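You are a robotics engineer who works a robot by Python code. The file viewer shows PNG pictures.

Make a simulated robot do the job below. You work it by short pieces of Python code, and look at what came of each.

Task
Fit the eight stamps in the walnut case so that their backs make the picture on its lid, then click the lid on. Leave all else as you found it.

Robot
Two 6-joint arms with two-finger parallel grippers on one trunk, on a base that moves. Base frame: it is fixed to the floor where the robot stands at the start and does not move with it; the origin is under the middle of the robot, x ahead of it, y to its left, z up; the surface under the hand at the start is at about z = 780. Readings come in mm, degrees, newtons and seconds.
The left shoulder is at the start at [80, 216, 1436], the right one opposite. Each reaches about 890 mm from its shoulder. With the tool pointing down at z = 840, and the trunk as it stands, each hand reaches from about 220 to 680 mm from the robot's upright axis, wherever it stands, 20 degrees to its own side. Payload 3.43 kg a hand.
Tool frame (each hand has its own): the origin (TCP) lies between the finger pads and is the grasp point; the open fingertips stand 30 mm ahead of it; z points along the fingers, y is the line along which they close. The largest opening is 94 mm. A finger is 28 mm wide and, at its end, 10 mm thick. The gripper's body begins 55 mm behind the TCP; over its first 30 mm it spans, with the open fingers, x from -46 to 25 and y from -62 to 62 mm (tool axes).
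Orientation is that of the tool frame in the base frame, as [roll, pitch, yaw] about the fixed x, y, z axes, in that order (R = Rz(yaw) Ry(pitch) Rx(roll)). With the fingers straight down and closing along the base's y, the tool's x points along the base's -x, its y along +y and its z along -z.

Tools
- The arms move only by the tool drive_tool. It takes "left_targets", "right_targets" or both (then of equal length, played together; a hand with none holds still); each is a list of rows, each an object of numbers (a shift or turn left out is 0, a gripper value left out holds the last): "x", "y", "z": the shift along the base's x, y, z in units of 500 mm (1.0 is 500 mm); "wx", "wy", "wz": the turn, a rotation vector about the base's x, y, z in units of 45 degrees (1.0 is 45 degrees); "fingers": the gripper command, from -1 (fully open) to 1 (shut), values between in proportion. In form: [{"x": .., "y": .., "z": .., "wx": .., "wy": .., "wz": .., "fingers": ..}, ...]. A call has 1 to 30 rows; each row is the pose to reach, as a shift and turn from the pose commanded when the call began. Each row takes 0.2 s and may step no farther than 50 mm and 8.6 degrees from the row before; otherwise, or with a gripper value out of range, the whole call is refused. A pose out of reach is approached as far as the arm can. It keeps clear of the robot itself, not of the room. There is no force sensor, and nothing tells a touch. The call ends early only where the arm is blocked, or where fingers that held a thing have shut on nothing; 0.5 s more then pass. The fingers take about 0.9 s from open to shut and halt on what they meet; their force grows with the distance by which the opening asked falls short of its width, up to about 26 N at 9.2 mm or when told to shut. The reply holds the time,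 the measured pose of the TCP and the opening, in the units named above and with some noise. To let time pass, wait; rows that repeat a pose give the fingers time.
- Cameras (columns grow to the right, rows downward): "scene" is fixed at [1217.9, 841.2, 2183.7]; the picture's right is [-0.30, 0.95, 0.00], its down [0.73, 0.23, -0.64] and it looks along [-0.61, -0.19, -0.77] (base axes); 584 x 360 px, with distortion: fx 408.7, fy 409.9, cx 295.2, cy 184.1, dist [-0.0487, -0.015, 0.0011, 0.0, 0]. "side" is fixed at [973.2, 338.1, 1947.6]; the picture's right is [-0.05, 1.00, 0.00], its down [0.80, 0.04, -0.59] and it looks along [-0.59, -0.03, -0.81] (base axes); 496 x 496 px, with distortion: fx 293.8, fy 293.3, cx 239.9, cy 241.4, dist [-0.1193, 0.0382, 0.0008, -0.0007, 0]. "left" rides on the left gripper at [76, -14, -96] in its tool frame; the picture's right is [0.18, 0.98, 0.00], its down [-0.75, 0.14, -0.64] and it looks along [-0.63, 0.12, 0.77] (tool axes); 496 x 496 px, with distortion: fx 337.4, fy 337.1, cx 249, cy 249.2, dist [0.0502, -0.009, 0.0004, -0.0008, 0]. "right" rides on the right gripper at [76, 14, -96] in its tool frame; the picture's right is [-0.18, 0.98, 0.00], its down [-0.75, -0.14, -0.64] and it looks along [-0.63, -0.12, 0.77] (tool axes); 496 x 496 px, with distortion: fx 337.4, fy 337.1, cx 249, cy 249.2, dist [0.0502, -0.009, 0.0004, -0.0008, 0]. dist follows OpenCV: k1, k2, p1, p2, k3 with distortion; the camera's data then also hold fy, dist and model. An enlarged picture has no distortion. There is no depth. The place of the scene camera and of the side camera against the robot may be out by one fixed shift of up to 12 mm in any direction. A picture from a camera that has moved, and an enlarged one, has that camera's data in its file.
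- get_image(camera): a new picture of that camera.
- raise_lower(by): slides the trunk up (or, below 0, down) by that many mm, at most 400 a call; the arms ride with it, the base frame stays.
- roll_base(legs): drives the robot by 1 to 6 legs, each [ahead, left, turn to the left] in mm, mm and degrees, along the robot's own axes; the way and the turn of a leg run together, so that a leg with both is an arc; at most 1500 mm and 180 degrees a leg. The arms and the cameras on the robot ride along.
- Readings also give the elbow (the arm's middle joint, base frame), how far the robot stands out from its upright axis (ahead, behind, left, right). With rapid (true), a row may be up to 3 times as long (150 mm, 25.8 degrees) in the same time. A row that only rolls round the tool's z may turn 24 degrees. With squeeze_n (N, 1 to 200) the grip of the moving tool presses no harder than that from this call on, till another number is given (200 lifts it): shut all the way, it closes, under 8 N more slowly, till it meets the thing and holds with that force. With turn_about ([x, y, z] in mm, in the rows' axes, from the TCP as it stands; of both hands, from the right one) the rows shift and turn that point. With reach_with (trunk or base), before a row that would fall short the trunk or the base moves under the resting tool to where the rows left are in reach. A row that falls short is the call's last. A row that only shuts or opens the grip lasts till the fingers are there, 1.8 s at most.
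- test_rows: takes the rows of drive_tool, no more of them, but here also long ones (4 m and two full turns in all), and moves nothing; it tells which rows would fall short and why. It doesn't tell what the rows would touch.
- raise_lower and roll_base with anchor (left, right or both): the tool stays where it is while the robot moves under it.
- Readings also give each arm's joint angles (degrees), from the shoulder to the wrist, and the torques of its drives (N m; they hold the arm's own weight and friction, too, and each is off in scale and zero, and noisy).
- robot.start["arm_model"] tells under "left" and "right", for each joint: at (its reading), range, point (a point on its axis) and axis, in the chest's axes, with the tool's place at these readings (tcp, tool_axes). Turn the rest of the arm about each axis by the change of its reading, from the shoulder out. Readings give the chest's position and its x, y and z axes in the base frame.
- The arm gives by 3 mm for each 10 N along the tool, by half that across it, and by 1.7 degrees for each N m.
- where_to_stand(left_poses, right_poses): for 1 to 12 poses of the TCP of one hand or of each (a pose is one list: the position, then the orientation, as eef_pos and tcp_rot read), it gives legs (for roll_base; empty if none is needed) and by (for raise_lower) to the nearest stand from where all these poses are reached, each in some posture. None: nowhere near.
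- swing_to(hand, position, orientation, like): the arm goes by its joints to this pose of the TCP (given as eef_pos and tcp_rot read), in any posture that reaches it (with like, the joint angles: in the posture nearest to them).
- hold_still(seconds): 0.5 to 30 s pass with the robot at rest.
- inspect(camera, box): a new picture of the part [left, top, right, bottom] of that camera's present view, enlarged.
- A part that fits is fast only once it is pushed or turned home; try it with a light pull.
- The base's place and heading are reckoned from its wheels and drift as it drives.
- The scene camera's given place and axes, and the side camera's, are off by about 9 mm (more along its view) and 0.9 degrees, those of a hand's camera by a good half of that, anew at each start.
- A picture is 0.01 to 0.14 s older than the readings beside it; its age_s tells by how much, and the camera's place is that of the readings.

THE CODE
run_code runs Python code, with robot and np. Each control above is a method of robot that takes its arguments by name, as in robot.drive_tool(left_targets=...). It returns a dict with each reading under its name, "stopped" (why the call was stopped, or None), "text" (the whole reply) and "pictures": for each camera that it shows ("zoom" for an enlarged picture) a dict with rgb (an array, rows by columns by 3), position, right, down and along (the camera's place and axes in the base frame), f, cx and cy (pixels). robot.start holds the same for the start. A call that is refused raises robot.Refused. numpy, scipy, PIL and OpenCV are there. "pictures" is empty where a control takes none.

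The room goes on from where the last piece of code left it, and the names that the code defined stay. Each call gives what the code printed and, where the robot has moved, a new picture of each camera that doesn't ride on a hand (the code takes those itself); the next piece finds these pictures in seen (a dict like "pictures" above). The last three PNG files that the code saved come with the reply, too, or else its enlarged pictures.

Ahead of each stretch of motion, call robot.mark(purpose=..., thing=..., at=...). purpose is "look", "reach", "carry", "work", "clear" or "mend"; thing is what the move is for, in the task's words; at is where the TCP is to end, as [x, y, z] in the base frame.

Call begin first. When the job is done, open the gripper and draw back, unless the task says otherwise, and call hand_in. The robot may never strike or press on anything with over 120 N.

Request:
begin()

```text
The code runs in /workdir/runs/start0.
time: 0.0
left_eef_pos: [530.9, 194.9, 986.4]
left_tcp_rot: [179.9, 0.0, 180.0]
left_grip_width: 94.2
left_joint angles: [-2.7, 17.5, 0.0, 95.6, 0.0, -113.0, 2.7]
left_joint torques: [0.1, 14.47, 0.17, 7.2, -0.03, -0.02, -0.09]
left_elbow: [224.9, 207.6, 1104.3]
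right_eef_pos: [437.1, -145.7, 971.7]
right_tcp_rot: [-180.0, 0.0, -179.9]
right_grip_width: 93.9
right_joint angles: [-11.1, 3.7, 0.0, 111.3, 0.0, -114.9, 11.1]
right_joint torques: [0.14, 14.29, 0.2, 7.6, -0.07, 0.1, 0.0]
right_elbow: [136.7, -204.5, 1076.1]
trunk travel left (down, up): [-768.0, 72.0]
robot x, y, heading: [0.3, -0.0, -0.2]
stands out: [577.0, 332.0, 305.0, 304.0]
chest position: [1.5, -1.5, 1435.7]
chest axes: [[1.0, 0.0, -0.0002], [0.0, 1.0, 0.0], [0.0002, 0.0, 1.0]]
at 0 s; pictures: scene, side
```

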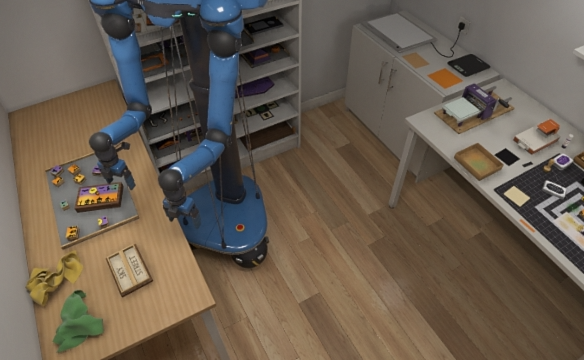

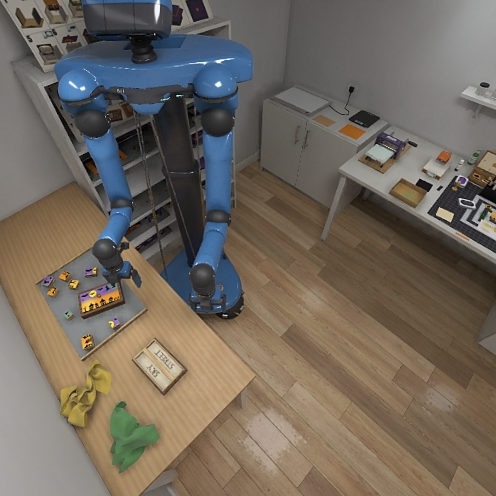

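```python
from PIL import Image
import cv2
print(robot.start.keys())
print(robot.start['arm_model'])
def save(p,n):
    Image.fromarray(p['rgb']).save(n)
z1=robot.inspect(camera='scene',box=[35,140,155,260])['pictures']['zoom']; save(z1,'z1.png')
z2=robot.inspect(camera='side',box=[30,245,150,365])['pictures']['zoom']; save(z2,'z2.png')
z3=robot.inspect(camera='side',box=[115,325,205,415])['pictures']['zoom']; save(z3,'z3.png')
print({k:v for k,v in z1.items() if k!='rgb'}, z1['rgb'].shape)
```

```text
dict_keys(['stopped', 'text', 'time', 'left_eef_pos', 'left_tcp_rot', 'left_grip_width', 'left_joint angles', 'left_joint torques', 'left_elbow', 'right_eef_pos', 'right_tcp_rot', 'right_grip_width', 'right_joint angles', 'right_joint torques', 'right_elbow', 'trunk travel left (down, up)', 'robot x, y, heading', 'stands out', 'chest position', 'chest axes', 'pictures', 'arm_model'])
{'left': {'at': [-2.72, 17.48, 0.0, 95.55, 0.0, -113.03, 2.72], 'range': [[-107.0, 107.0], [-66.0, 124.0], [0.0, 0.0], [2.0, 147.0], [-164.0, 164.0], [-115.0, 115.0], [-172.0, 172.0]], 'point': [[79.7, 215.6, 102.1], [79.7, 215.6, 0.2], [112.3, 214.1, -103.5], [223.8, 208.8, -334.3], [331.7, 203.6, -328.6], [530.1, 194.2, -244.1], [530.2, 194.2, -314.1]], 'axis': [[-0.0002, 0.0, 1.0], [-0.0475, -0.9989, 0.0], [0.0, 0.0, 0.0], [-0.0475, -0.9989, 0.0], [-0.9192, 0.0437, -0.3915], [-0.0475, -0.9989, -0.0001], [-0.0002, -0.0001, 1.0]], 'slides': [False, False, False, False, False, False, False], 'tcp': [530.2, 194.2, -449.1], 'tool_axes': [[-1.0, 0.0, -0.0002], [0.0, 1.0, 0.0001], [0.0002, 0.0001, -1.0]]}, 'right': {'at': [-11.09, 3.68, 0.0, 111.26, 0.0, -114.94, 11.12], 'range': [[-107.0, 107.0], [-66.0, 124.0], [0.0, 0.0], [2.0, 147.0], [-164.0, 164.0], [-115.0, 115.0], [-172.0, 172.0]], 'point':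 [[79.7, -215.6, 102.1], [79.7, -215.6, 0.2], [86.6, -214.3, -108.3], [138.9, -204.1, -359.1], [244.6, -183.3, -349.8], [436.7, -145.7, -258.7], [436.7, -145.7, -328.7]], 'axis': [[0.0002, 0.0, -1.0], [0.1923, -0.9813, 0.0], [0.0, 0.0, 0.0], [0.1923, -0.9813, 0.0], [0.8897, 0.1744, 0.4219], [0.1924, -0.9813, 0.0], [0.0003, 0.0001, -1.0]], 'slides': [False, False, False, False, False, False, False], 'tcp': [436.8, -145.7, -463.7], 'tool_axes': [[-1.0, 0.0004, -0.0003], [0.0004, 1.0, 0.0001], [0.0003, 0.0001, -1.0]]}}
{'position': array([1217.9,  841.2, 2183.7]), 'right': array([-0.2998,  0.954 ,  0.    ]), 'down': array([ 0.7306,  0.2296, -0.643 ]), 'along': array([-0.6135, -0.1927, -0.7658]), 'f': 1197.4, 'cx': 889.6, 'cy': 132.4, 'age_s': 0.022} (359, 584, 3)
at 0 s; pictures: z1.png, z2.png, z3.png
```

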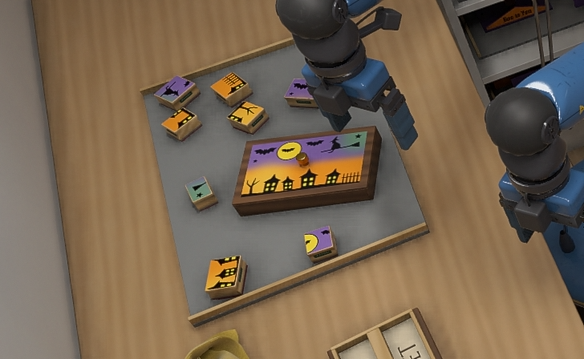

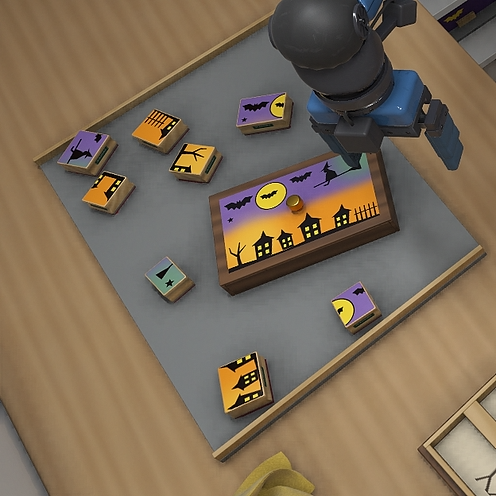

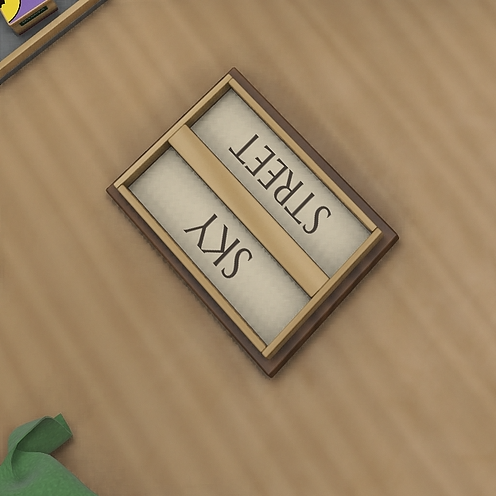

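```python
L=robot.get_image(camera='left')['pictures']['left']; R=robot.get_image(camera='right')['pictures']['right']
def save(p,n,s=2):
    im=Image.fromarray(p['rgb']); im=im.resize((im.width*s,im.height*s),Image.LANCZOS); im.save(n)
save(L,'l.png');save(R,'r.png')
for p in (L,R): print({k:v for k,v in p.items() if k!='rgb'})
print({k:v for k,v in robot.start['pictures']['side'].items() if k!='rgb'})
z2=robot.inspect(camera='side',box=[70,270,130,330])['pictures']['zoom']; save(z2,'z2.png')
```

```text
{'position': array([ 455. ,  179.3, 1082.8]), 'right': array([-0.1858,  0.9826,  0.0022]), 'down': array([0.7536, 0.141 , 0.6421]), 'along': array([ 0.6305,  0.1209, -0.7667]), 'f': 337.4, 'cx': 249.0, 'cy': 249.2, 'fy': 337.1, 'dist': array([ 0.0502, -0.009 ,  0.0004, -0.0008,  0.    ]), 'model': 'radial', 'age_s': 0.043}
{'position': array([ 360.8, -130.7, 1069. ]), 'right': array([ 1.837e-01,  9.829e-01, -1.000e-04]), 'down': array([ 0.754 , -0.1408,  0.6416]), 'along': array([ 0.6306, -0.118 , -0.7671]), 'f': 337.4, 'cx': 249.0, 'cy': 249.2, 'fy': 337.1, 'dist': array([ 0.0502, -0.009 ,  0.0004, -0.0008,  0.    ]), 'model': 'radial', 'age_s': 0.026}
{'position': array([ 973.2,  338.1, 1947.6]), 'right': array([-0.0507,  0.9987,  0.    ]), 'down': array([ 0.8044,  0.0409, -0.5927]), 'along': array([-0.5919, -0.0301, -0.8054]), 'f': 293.8, 'cx': 239.9, 'cy': 241.4, 'fy': 293.3, 'dist': array([-0.1193,  0.0382,  0.0008, -0.0007,  0.    ]), 'model': 'radial', 'age_s': 0.042}
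at 0 s; pictures: l.png, r.png, z2.png
```

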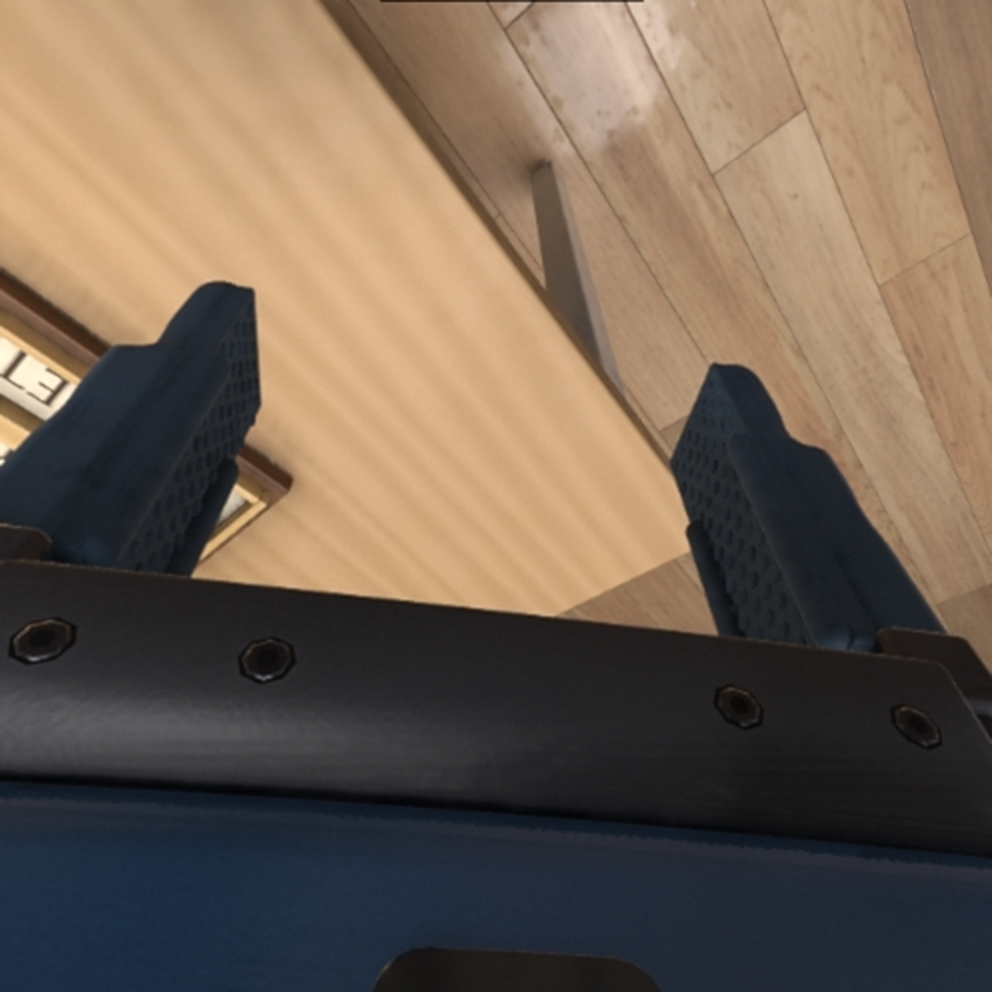

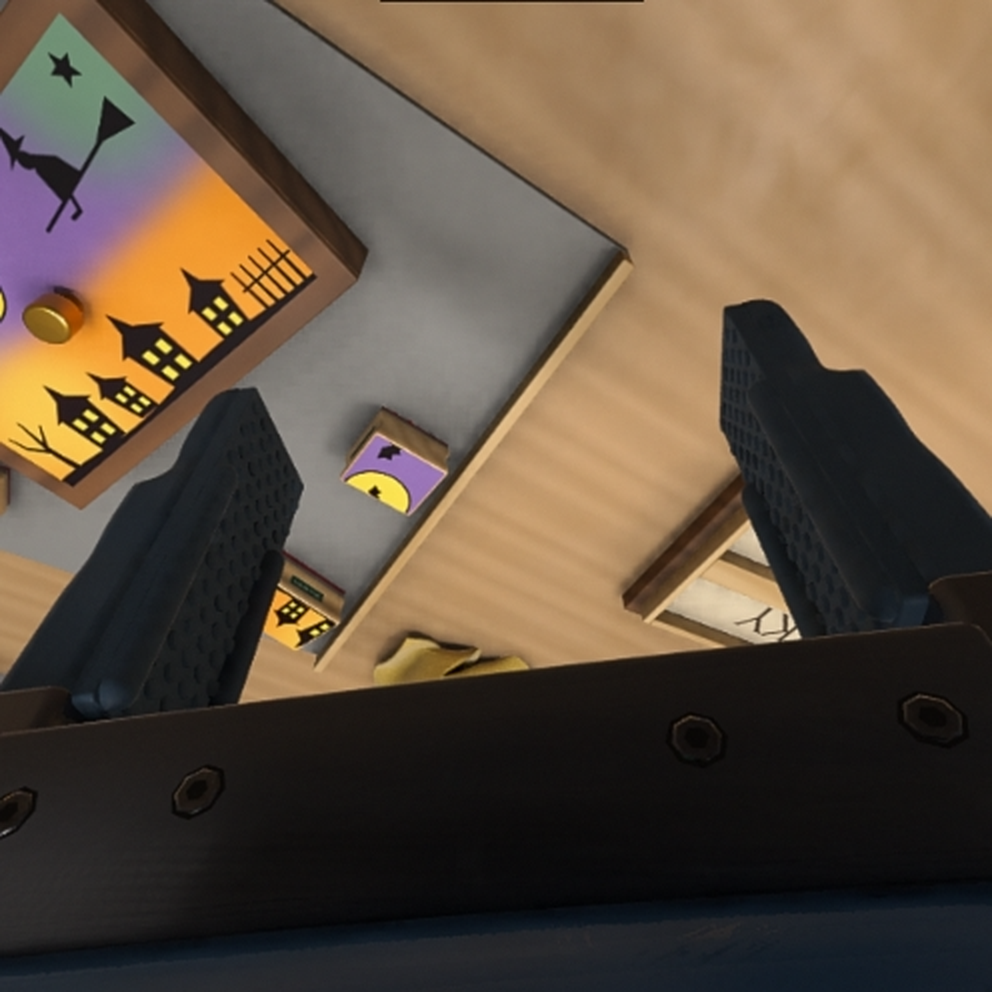

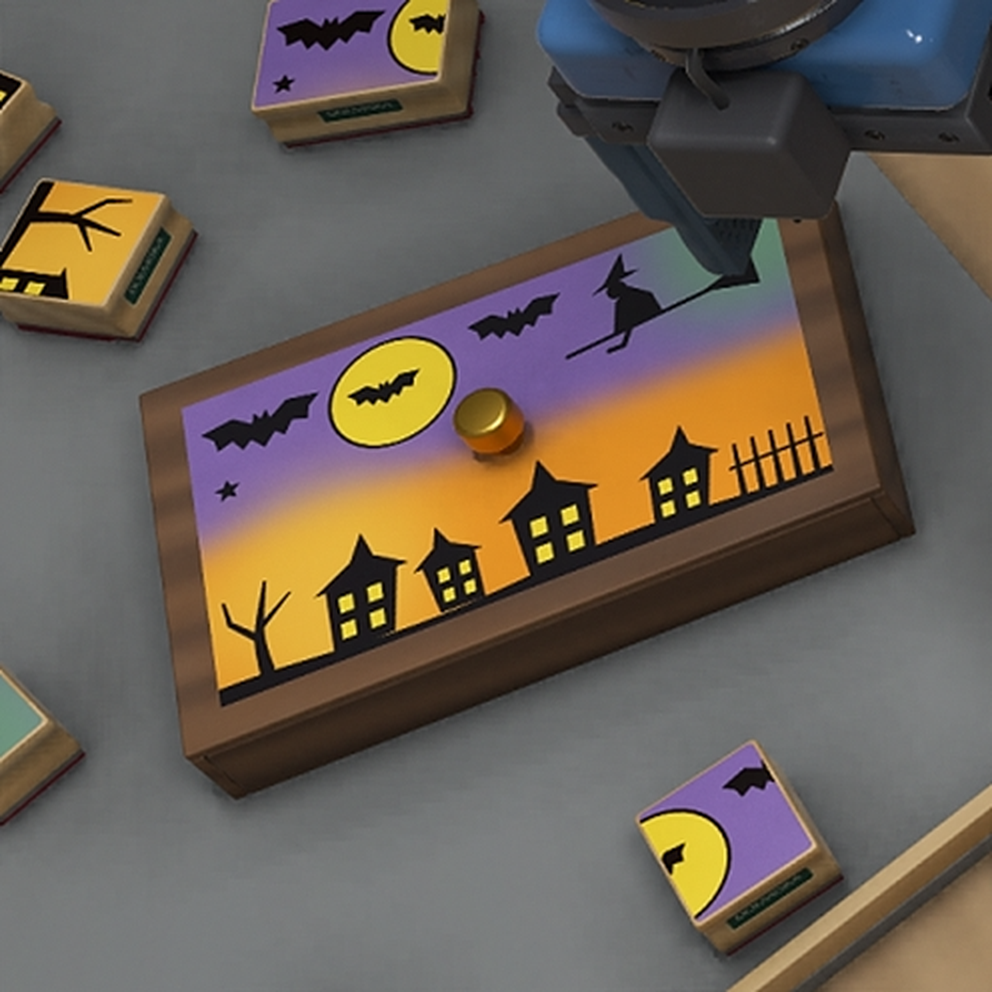

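```python
def cam(p):
    Rm=np.array([p['right'],p['down'],p['along']],float)
    U,_,Vt=np.linalg.svd(Rm); Rm=U@Vt
    K=np.array([[p['f'],0,p['cx']],[0,p.get('fy',p['f']),p['cy']],[0,0,1.]])
    d=np.array(p.get('dist',np.zeros(5)),float)
    return Rm,np.array(p['position'],float),K,d
def proj(p,X):
    Rm,c,K,d=cam(p); X=np.array(X,float).reshape(-1,3)
    Y=(X-c)@Rm.T
    x=Y[:,0]/Y[:,2]; y=Y[:,1]/Y[:,2]; r2=x*x+y*y
    k=1+d[0]*r2+d[1]*r2**2+d[4]*r2**3
    xd=x*k+2*d[2]*x*y+d[3]*(r2+2*x*x); yd=y*k+d[2]*(r2+2*y*y)+2*d[3]*x*y
    return np.c_[K[0,0]*xd+K[0,2],K[1,1]*yd+K[1,2]]
def ray(p,uv):
    Rm,c,K,d=cam(p); uv=np.array(uv,float).reshape(-1,1,2)
    n=cv2.undistortPointsIter(uv,K,d,None,None,(3,50,1e-10)).reshape(-1,2)
    v=np.c_[n,np.ones(len(n))]@Rm
    return c,v/np.linalg.norm(v,axis=1)[:,None]
def onz(p,uv,z):
    c,v=ray(p,uv); t=(z-c[2])/v[:,2]; return c+v*t[:,None]
def tri(obs):
    A=np.zeros((3,3));b=np.zeros(3);rs=[]
    for p,uv in obs:
        c,v=ray(p,uv);v=v[0];M=np.eye(3)-np.outer(v,v);A+=M;b+=M@c;rs.append((c,M))
    X=np.linalg.solve(A,b)
    return X,[float(np.linalg.norm(M@(X-c))) for c,M in rs]
def ortho(p,cx,cy,z,w,h,s=4,ang=0):
    # top view; picture up = +x rotated by ang, picture right = -y
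    u,v=np.meshgrid(np.arange(int(w*s)),np.arange(int(h*s)))
    a=-(v-h*s/2)/s; b=-(u-w*s/2)/s
    ca,sa=np.cos(np.radians(ang)),np.sin(np.radians(ang))
    X=np.c_[(cx+ca*a-sa*b).ravel(),(cy+sa*a+ca*b).ravel(),np.full(u.size,z)]
    q=proj(p,X).astype(np.float32)
    return cv2.remap(p['rgb'],q[:,0].reshape(u.shape),q[:,1].reshape(u.shape),cv2.INTER_CUBIC)
SIDE=robot.start['pictures']['side']; SCENE=robot.start['pictures']['scene']
def zoom(camn,X,half=None):
    p={'side':SIDE,'scene':SCENE}[camn]
    u,v=proj(p,X)[0]
    hx,hy=(41,41) if camn=='side' else (49,30)
    if half: hx*=half;hy*=half
    return robot.inspect(camera=camn,box=[int(round(u-hx)),int(round(v-hy)),int(round(u+hx)),int(round(v+hy))])['pictures']['zoom']
print(onz(SIDE,[[160,366],[100,299],[62,280],[88,342]],790))
L0,R0=L,R
caseX=onz(SIDE,[[160,366]],790)[0]; lidX=onz(SIDE,[[100,299]],805)[0]
cs=zoom('side',caseX); cc=zoom('scene',caseX); lc=zoom('scene',lidX); ls=zoom('side',lidX)
save(cs,'a.png');save(cc,'b.png');save(lc,'c.png')
```

```text
[[ 727.13319405   21.05137765  790.        ]
 [ 467.17723616 -302.04626085  790.        ]
 [ 386.16293197 -517.67730375  790.        ]
 [ 658.18795136 -292.35884889  790.        ]]
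at 0 s; pictures: a.png, b.png, c.png
```

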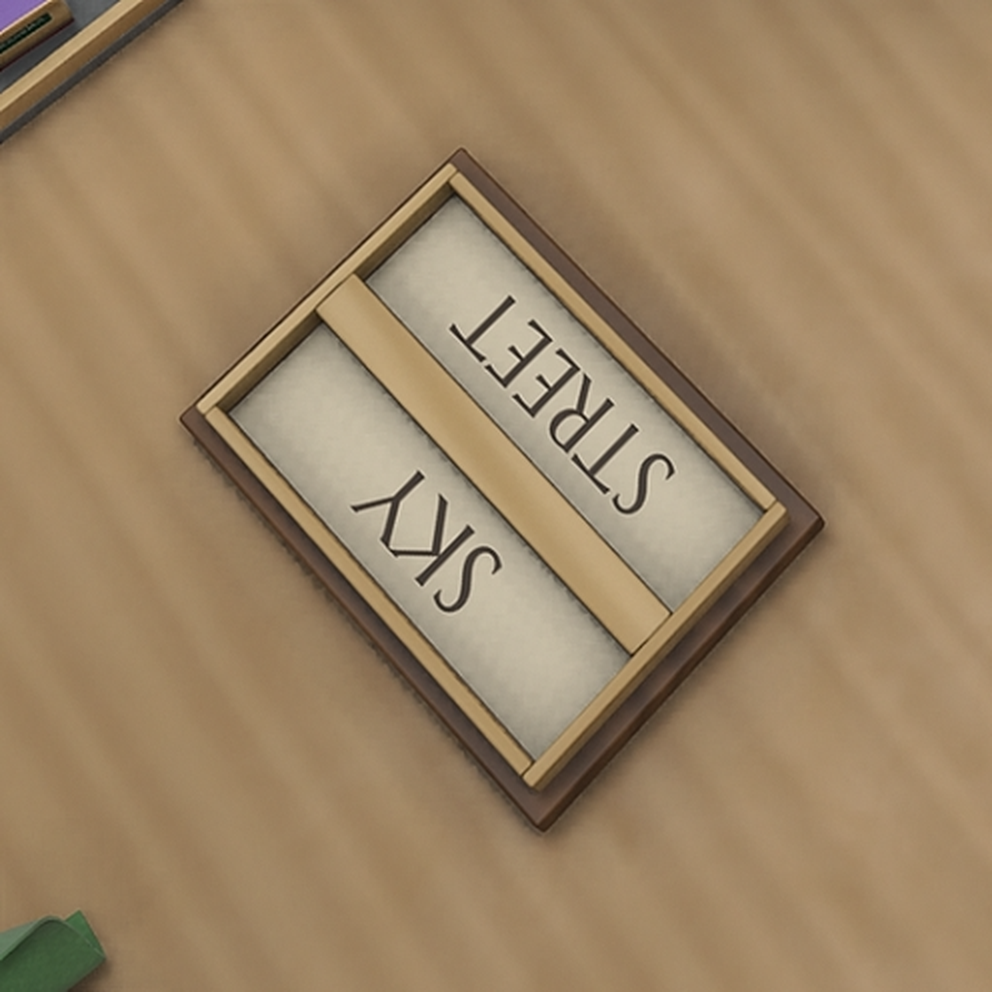

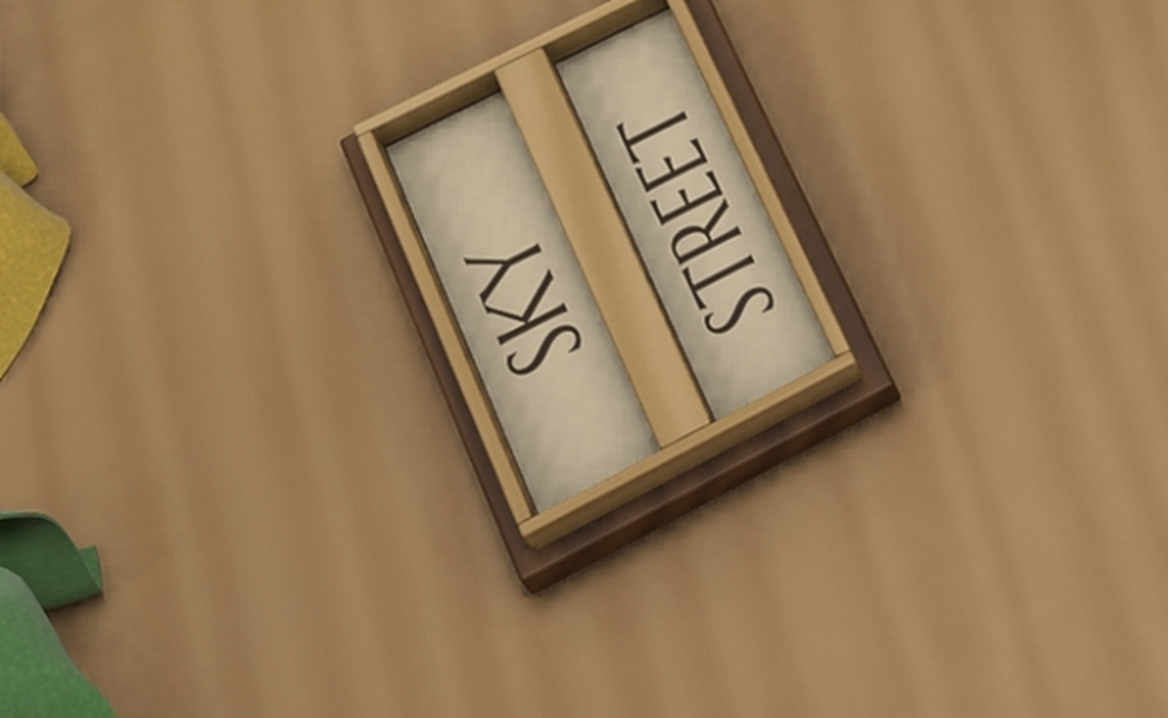

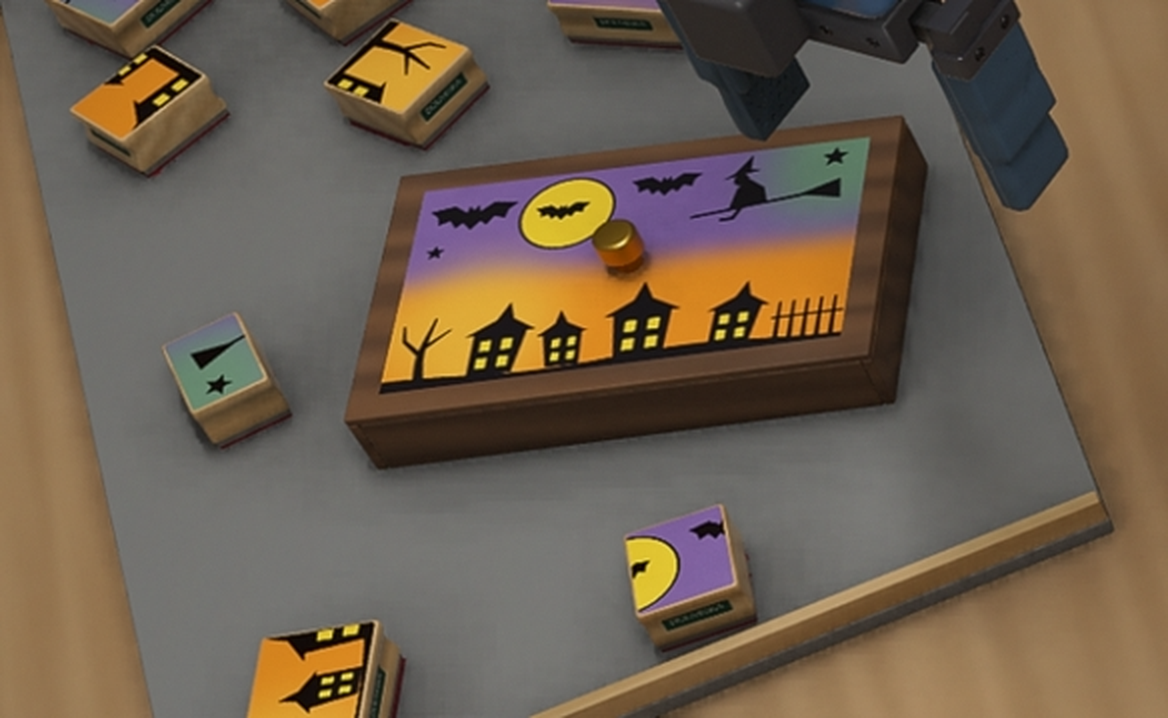

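```python
# lid corners top (from 2x pictures)
def h(u,v): return [(u+.5)/2-.5,(v+.5)/2-.5]
for a,b,r in [((139,396),(400,177),None),((183,757),(346,421),(80,509)),((880,487),(869,358),(360,280)),((220,706),(380,393),(68,488)),((834,469),(841,335),(317,277))]:
    o=[(z2,h(*a)),(lc,h(*b))]
    print(tri(o))
    if r: print('  ',tri(o+[(R0,h(*r))]))
g1=onz(SIDE,[[62,283]],800)[0]
s1=zoom('side',g1); c1=zoom('scene',g1)
g2=onz(SIDE,[[90,328]],800)[0]
s2=zoom('side',g2); c2=zoom('scene',g2)
save(s1,'a.png');save(c1,'b.png');save(s2,'c.png')
```

```text
(array([ 479.59698031, -347.7771141 ,  886.64069382]), [14.277400869394489, 14.2774008693944])
(array([ 578.08267101, -295.88141607,  888.94102928]), [13.589520235093135, 13.589520235093131])
   (array([ 541.11691524, -360.48244722,  810.16974463]), [20.359242997608238, 14.447166858562491, 12.122555978879827])
(array([ 482.70293304, -160.47041915,  856.48094486]), [12.942941056793943, 12.942941056794007])
   (array([ 455.36042053, -197.40541319,  801.94829804]), [15.715185470943885, 14.853556932172228, 7.817025385749686])
(array([ 564.43524168, -291.97744736,  888.93979791]), [13.554243010496275, 13.554243010496217])
   (array([ 526.95275118, -355.72814395,  811.72787079]), [20.614383239289253, 14.223149317021623, 13.03311383735727])
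(array([ 480.71939136, -171.11836547,  862.97052809]), [13.297935529555728, 13.297935529555666])
   (array([ 450.58686758, -212.06164328,  803.97330061]), [16.745188609174477, 15.16984351177863, 8.793355528062953])
at 0 s; pictures: a.png, b.png, c.png
```

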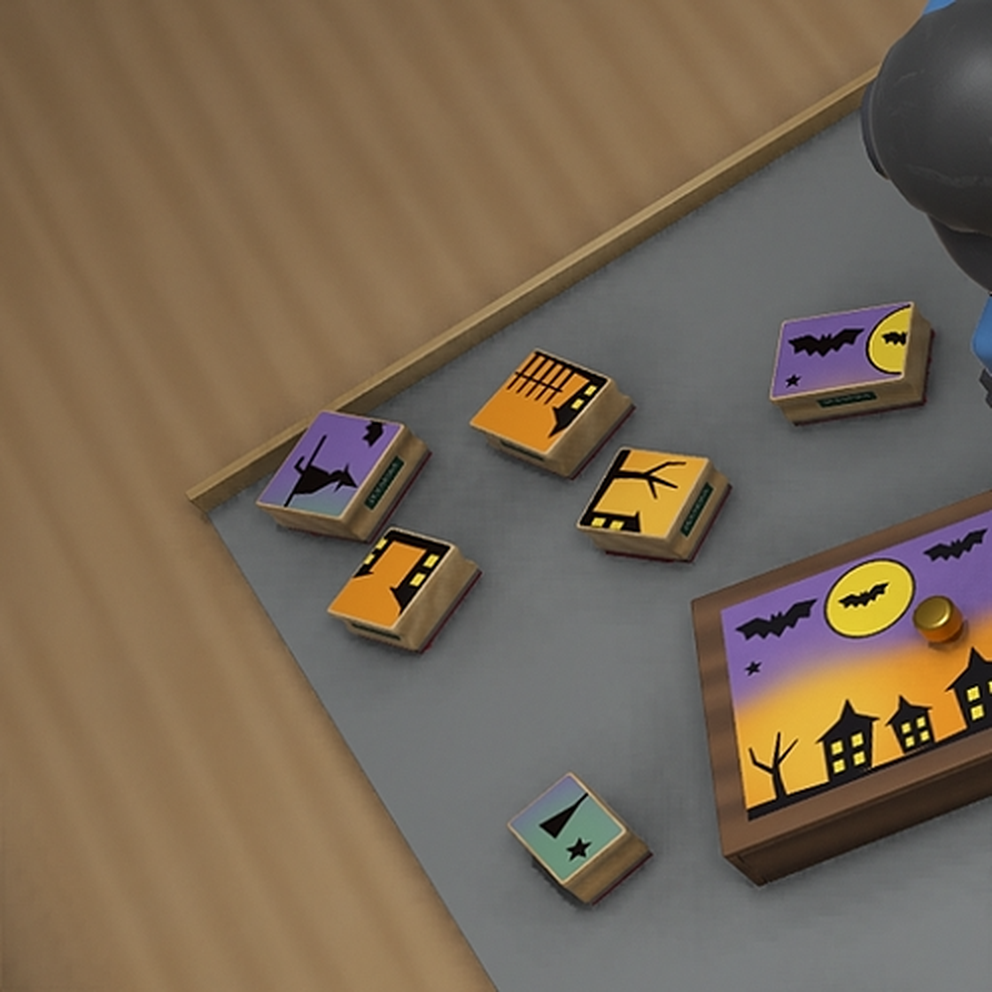

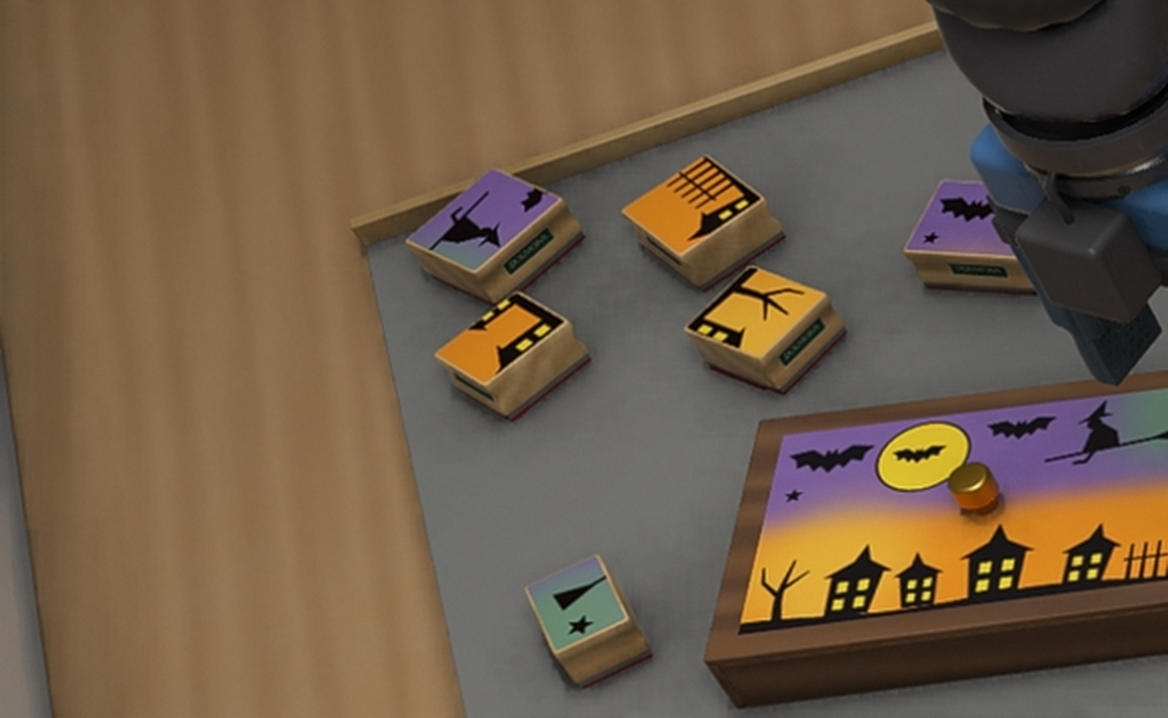

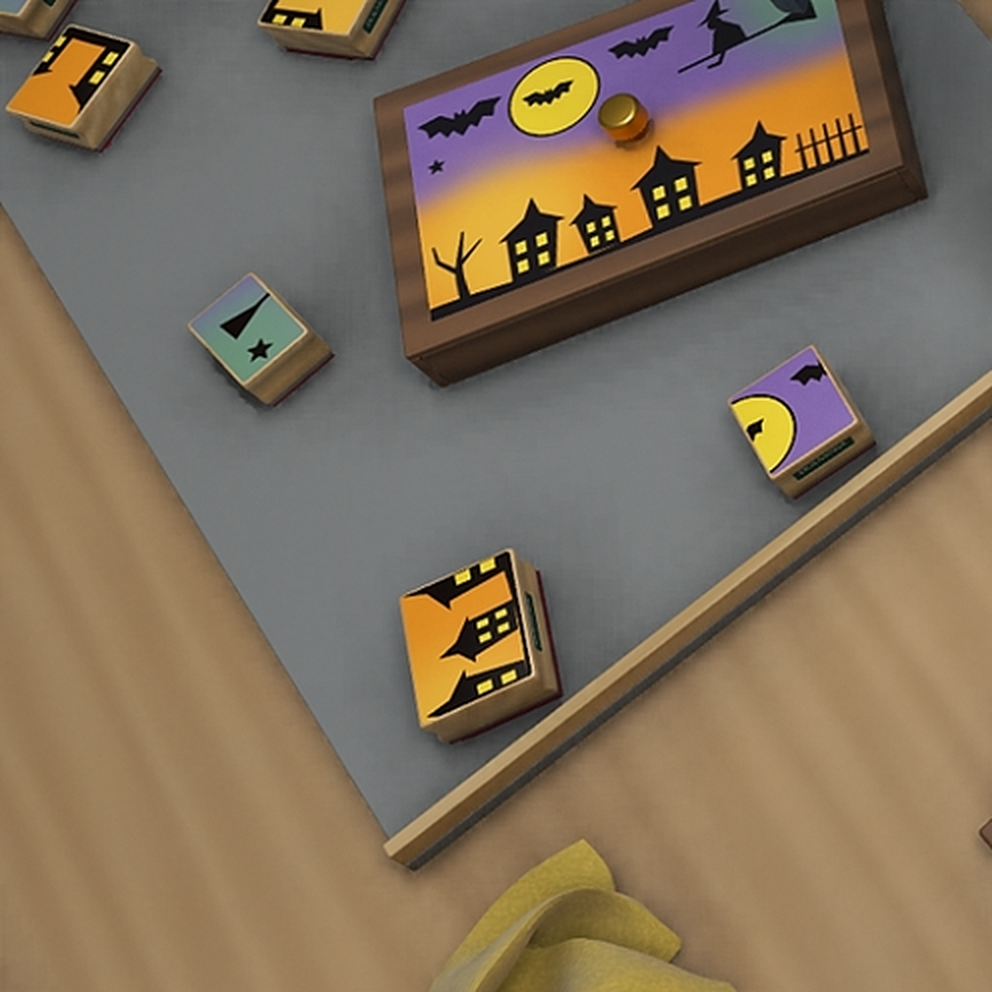

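```python
from scipy.spatial.transform import Rotation as Rot
from scipy.optimize import least_squares
for p in (SIDE,z2,cs,ls,s1,s2): p['cam']='side'
for p in (SCENE,cc,lc,c1,c2): p['cam']='scene'
R0['cam']='right';L0['cam']='left'
def corr(p,d):
    # d: shift (mm) and turn (deg) in the camera's own axes
    Rm,c,K,_=cam(p); q=dict(p)
    q['position']=c+Rm.T@d[:3]
    R2=Rot.from_rotvec(np.radians(d[3:6])).as_matrix().T@Rm
    q['right'],q['down'],q['along']=R2
    return q
PTS={
'lidTL':[(z2,139,396),(lc,400,177)],
'lidBL':[(z2,183,757),(lc,346,421),(R0,80,509)],
'lidBR':[(z2,880,487),(lc,869,358),(R0,360,280)],
'picBL':[(z2,220,706),(lc,380,393),(R0,68,488)],
'picBR':[(z2,834,469),(lc,841,335),(R0,317,277)],
'picTR':[(lc,870,138),(R0,59,13)],
'picTL':[(z2,181,408),(lc,425,192)],
'lidBRb':[(z2,914,532),(lc,895,402),(R0,367,251)],
'lidBLb':[(z2,237,799),(lc,379,468)],
'mTL':[(z2,637,819),(lc,625,535),(R0,342,480)],
'mTR':[(z2,755,740),(lc,722,504),(R0,378,428)],
'mBR':[(z2,821,845),(lc,738,586),(R0,448,470)],
'mBL':[(z2,702,925),(lc,638,619),(R0,409,515)],
'cTR':[(cs,179,417),(cc,341,141),(R0,624,603)],
'cBL':[(cs,823,519),(cc,897,386),(L0,292,483)],
'cTL':[(cs,539,827),(cc,526,582)],
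'wA':[(s1,255,505),(c1,405,238)],
'wB':[(s1,406,420),(c1,563,198)],
}
groups=[['lidTL','lidBL','lidBR','picBL','picBR','picTR','picTL'],['mTL','mTR','mBR','mBL','wA','wB'],['cTR','cBL','cTL'],['lidBRb','lidBLb']]
names=list(PTS); cams=['side','scene','left','right']
X0=np.array([onz(PTS[n][0][0],[h(*PTS[n][0][1:])],800)[0] for n in names])
def res(x):
    D={c:x[6*i:6*i+6] for i,c in enumerate(cams)}; X=x[24:].reshape(-1,3); r=[]
    for c in cams:
        s=np.array([8,8,12,.6,.6,.6]) if c in('side','scene') else np.array([3,3,3,.3,.3,.3])
        r+=list(D[c]/s)
    for i,n in enumerate(names):
        for p,u,v in PTS[n]:
            r+=list((proj(corr(p,D[p['cam']]),X[i])[0]-h(u,v))/.7)
    for g in groups:
        z=np.array([X[names.index(n),2] for n in g]); r+=list((z-z.mean())/.3)
    r.append((X[names.index('cTR'),2]-787)/4)
    return np.array(r)
sol=least_squares(res,np.r_[np.zeros(24),X0.ravel()])
D0={c:sol.x[6*i:6*i+6] for i,c in enumerate(cams)}
np.set_printoptions(precision=2,suppress=True,linewidth=160)
print(D0,sol.cost)
for n,X in zip(names,sol.x[24:].reshape(-1,3)): print(n,X)
C=lambda p: corr(p,D0[p['cam']])
print('table edge',onz(C(SIDE),[[75,181],[255,378]],780),onz(C(SCENE),[[215,303],[113,80]],780))
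Image.fromarray(ortho(C(SIDE),400,-100,780,1400,1400,0.7)).save('a.png')
Image.fromarray(ortho(C(s1),430,-430,808,330,330,3)).save('b.png')
Image.fromarray(ortho(C(cs),720,20,798,250,250,4)).save('c.png')
```

```text
{'side': array([ 1.12, -8.39,  8.32,  0.53, -0.52,  0.75]), 'scene': array([ 1.46, -0.13, -3.25,  0.15, -0.39, -0.25]), 'left': array([ 0.27,  1.44,  0.11, -0.1 ,  0.02, -0.03]), 'right': array([-0.77, -1.25,  1.89, -0.02,  0.05,  0.25])} 30.844839205137177
lidTL [ 430.52 -421.06  818.39]
lidBL [ 534.89 -366.89  818.2 ]
lidBR [ 450.35 -200.73  818.32]
picBL [ 520.42 -362.7   818.42]
picBR [ 445.5  -215.6   818.59]
picTR [ 359.   -260.77  818.42]
picTL [ 433.78 -407.48  818.38]
lidBRb [ 449.74 -201.65  788.6 ]
lidBLb [ 535.03 -366.22  788.63]
mTL [ 544.57 -242.28  811.22]
mTR [ 521.22 -217.34  810.93]
mBR [ 549.85 -190.75  810.95]
mBL [ 572.87 -216.01  811.07]
cTR [ 686.8  -114.84  788.72]
cBL [709.46 111.51 788.65]
cTL [805.01  34.95 788.65]
wA [ 389.67 -625.53  811.06]
wB [ 349.76 -579.87  811.04]
table edge [[-348.61 -768.98  780.  ]
 [ 725.95  367.    780.  ]] [[ 716.29  370.84  780.  ]
 [-341.29 -785.08  780.  ]]
at 0 s; pictures: a.png, b.png, c.png
```

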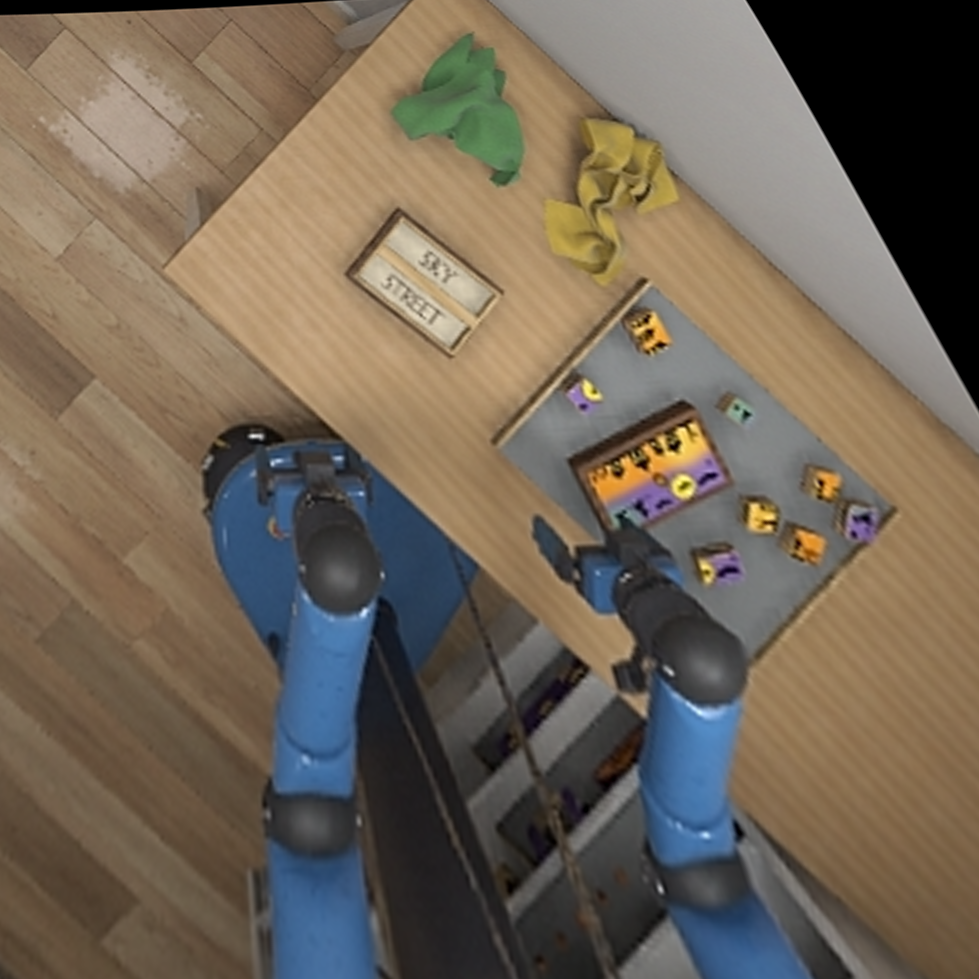

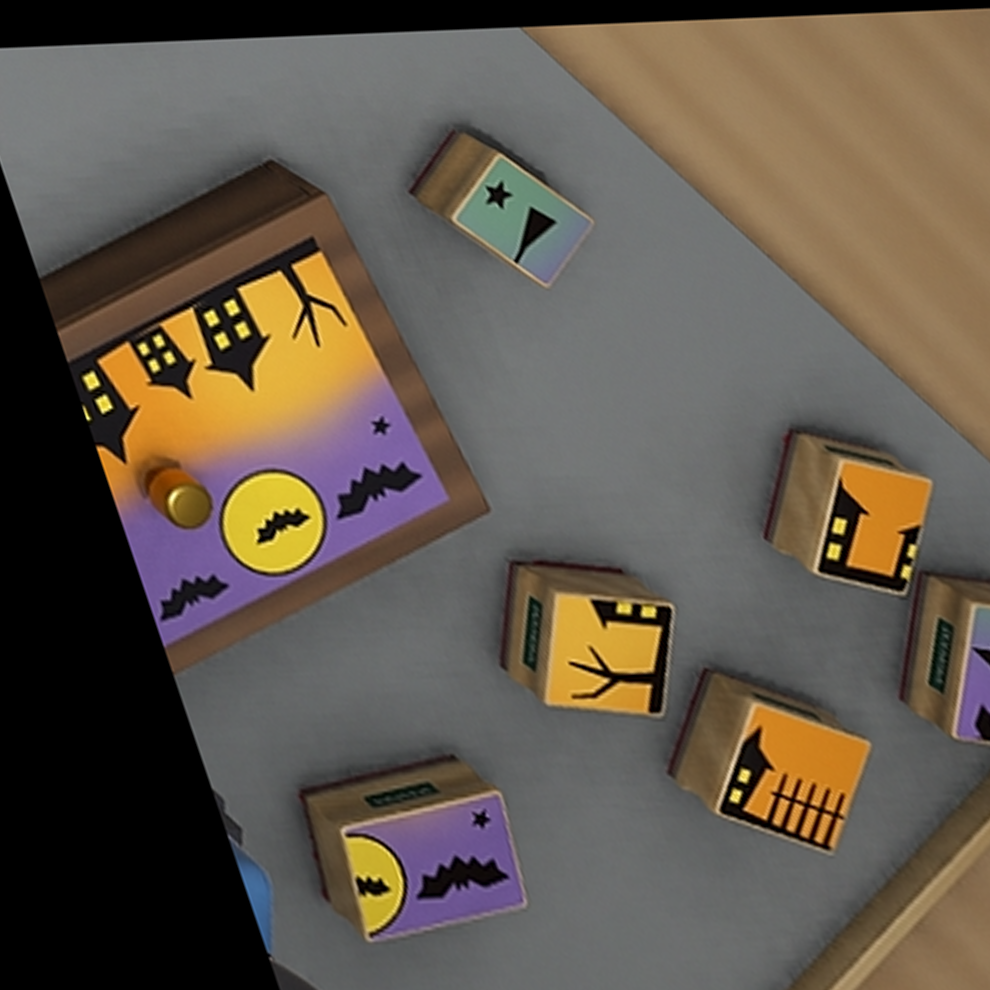

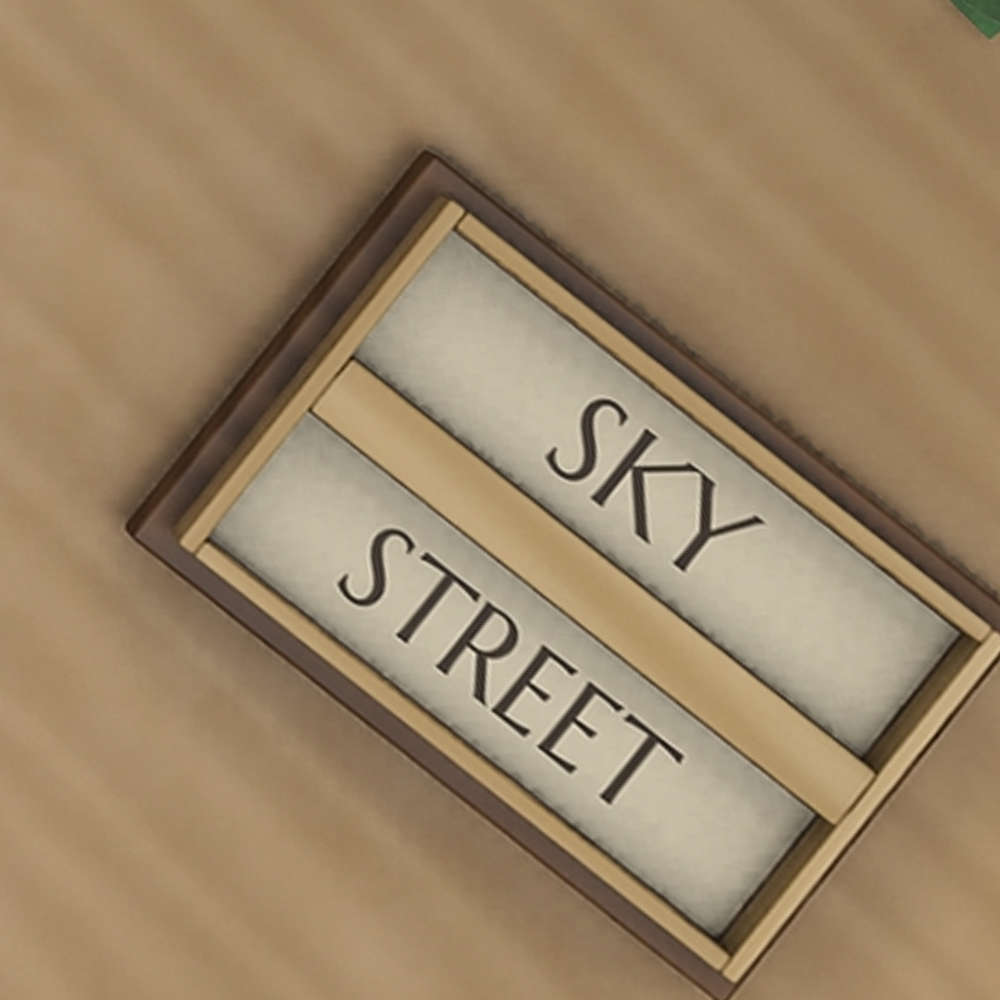

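```python
CORN={'S1':(s1,[(780,318),(914,301),(906,377),(769,397)]),
'S2':(z2,[(637,819),(755,740),(821,845),(702,925)]),
'S3':(s1,[(406,420),(340,519),(255,505),(322,409)]),
'S4':(s1,[(629,831),(564,886),(507,824),(571,771)]),
'T1':(s1,[(711,456),(666,539),(575,528),(622,447)]),
'T2':(s2,[(418,728),(398,594),(513,547),(534,678)]),
'T3':(s1,[(391,631),(327,610),(391,526),(455,544)]),
'T4':(s1,[(547,458),(470,423),(535,347),(612,379)])}
def rect(P):
    TL,TR,BR,BL=P[:,:2]; c=P[:,:2].mean(0)
    up=(TL+TR-BL-BR)/2; rt=(TR+BR-TL-BL)/2
    v=up+np.array([-rt[1],rt[0]])
    return dict(c=c,a=np.degrees(np.arctan2(v[1],v[0])),w=np.linalg.norm(rt),d=np.linalg.norm(up))
ST={}
for n,(p,cn) in CORN.items():
    ST[n]=rect(onz(C(p),[h(*q) for q in cn],811)); print(n,ST[n])
Xs=dict(zip(names,sol.x[24:].reshape(-1,3)))
LID=rect(np.array([Xs[k] for k in('picTL','picTR','picBR','picBL')])); print(LID)
CASE=rect(onz(C(cs),[h(*q) for q in [(532,784),(196,407),(451,163),(786,510)]],799)); print(CASE)
def row(ns,s=5): return np.hstack([ortho(C(CORN[n][0]),*ST[n]['c'],811,ST[n]['w']+4,46,s,ST[n]['a']) for n in ns])
r1=row(['S1','S2','S3','S4']);r2=row(['T1','T2','T3','T4']); li=ortho(C(lc),*LID['c'],818.4,200,130,5,LID['a'])
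W=1000; pad=lambda a:np.pad(a,((0,0),((W-a.shape[1])//2,W-a.shape[1]-(W-a.shape[1])//2),(0,0)))
Image.fromarray(np.vstack([pad(r1),pad(r2),pad(li)])).save('a.png')
Image.fromarray(ortho(C(cs),*CASE['c'],799,210,140,6,CASE['a'])).save('b.png')
Image.fromarray(ortho(C(cc),*CASE['c'],799,210,140,6,CASE['a'])).save('c.png')
```

```text
S1 {'c': array([ 307.17, -407.6 ]), 'a': np.float64(-167.2585756914095), 'w': np.float64(56.122151317326605), 'd': np.float64(39.28891936909345)}
S2 {'c': array([ 547.1 , -216.39]), 'a': np.float64(-136.95163465292347), 'w': np.float64(33.99748813702072), 'd': np.float64(38.732855084247205)}
S3 {'c': array([ 369.9 , -602.59]), 'a': np.float64(82.4869027911505), 'w': np.float64(46.763271125169005), 'd': np.float64(38.64237228333325)}
S4 {'c': array([ 522.99, -436.39]), 'a': np.float64(54.46023973424146), 'w': np.float64(27.575758991725984), 'd': np.float64(40.16205590504272)}
T1 {'c': array([ 378.56, -465.39]), 'a': np.float64(84.83048052204381), 'w': np.float64(38.493561151944334), 'd': np.float64(39.58840366283452)}
T2 {'c': array([ 633.88, -309.33]), 'a': np.float64(-61.767598809104236), 'w': np.float64(52.29096905850043), 'd': np.float64(39.92393772981968)}
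T3 {'c': array([ 420.84, -553.36]), 'a': np.float64(-13.494871682459166), 'w': np.float64(31.20615218901069), 'd': np.float64(39.76183490612891)}
T4 {'c': array([ 337.73, -526.45]), 'a': np.float64(-18.91953587870951), 'w': np.float64(42.371231028604086), 'd': np.float64(39.79704158031813)}
{'c': array([ 439.67, -311.64]), 'a': np.float64(-152.83125619088017), 'w': np.float64(164.87751114457296), 'd': np.float64(97.55837288535253)}
{'c': array([697.4 ,  -2.59]), 'a': np.float64(-38.445547795644885), 'w': np.float64(176.42788979484567), 'd': np.float64(109.11814348665511)}
at 0 s; pictures: a.png, b.png, c.png
```

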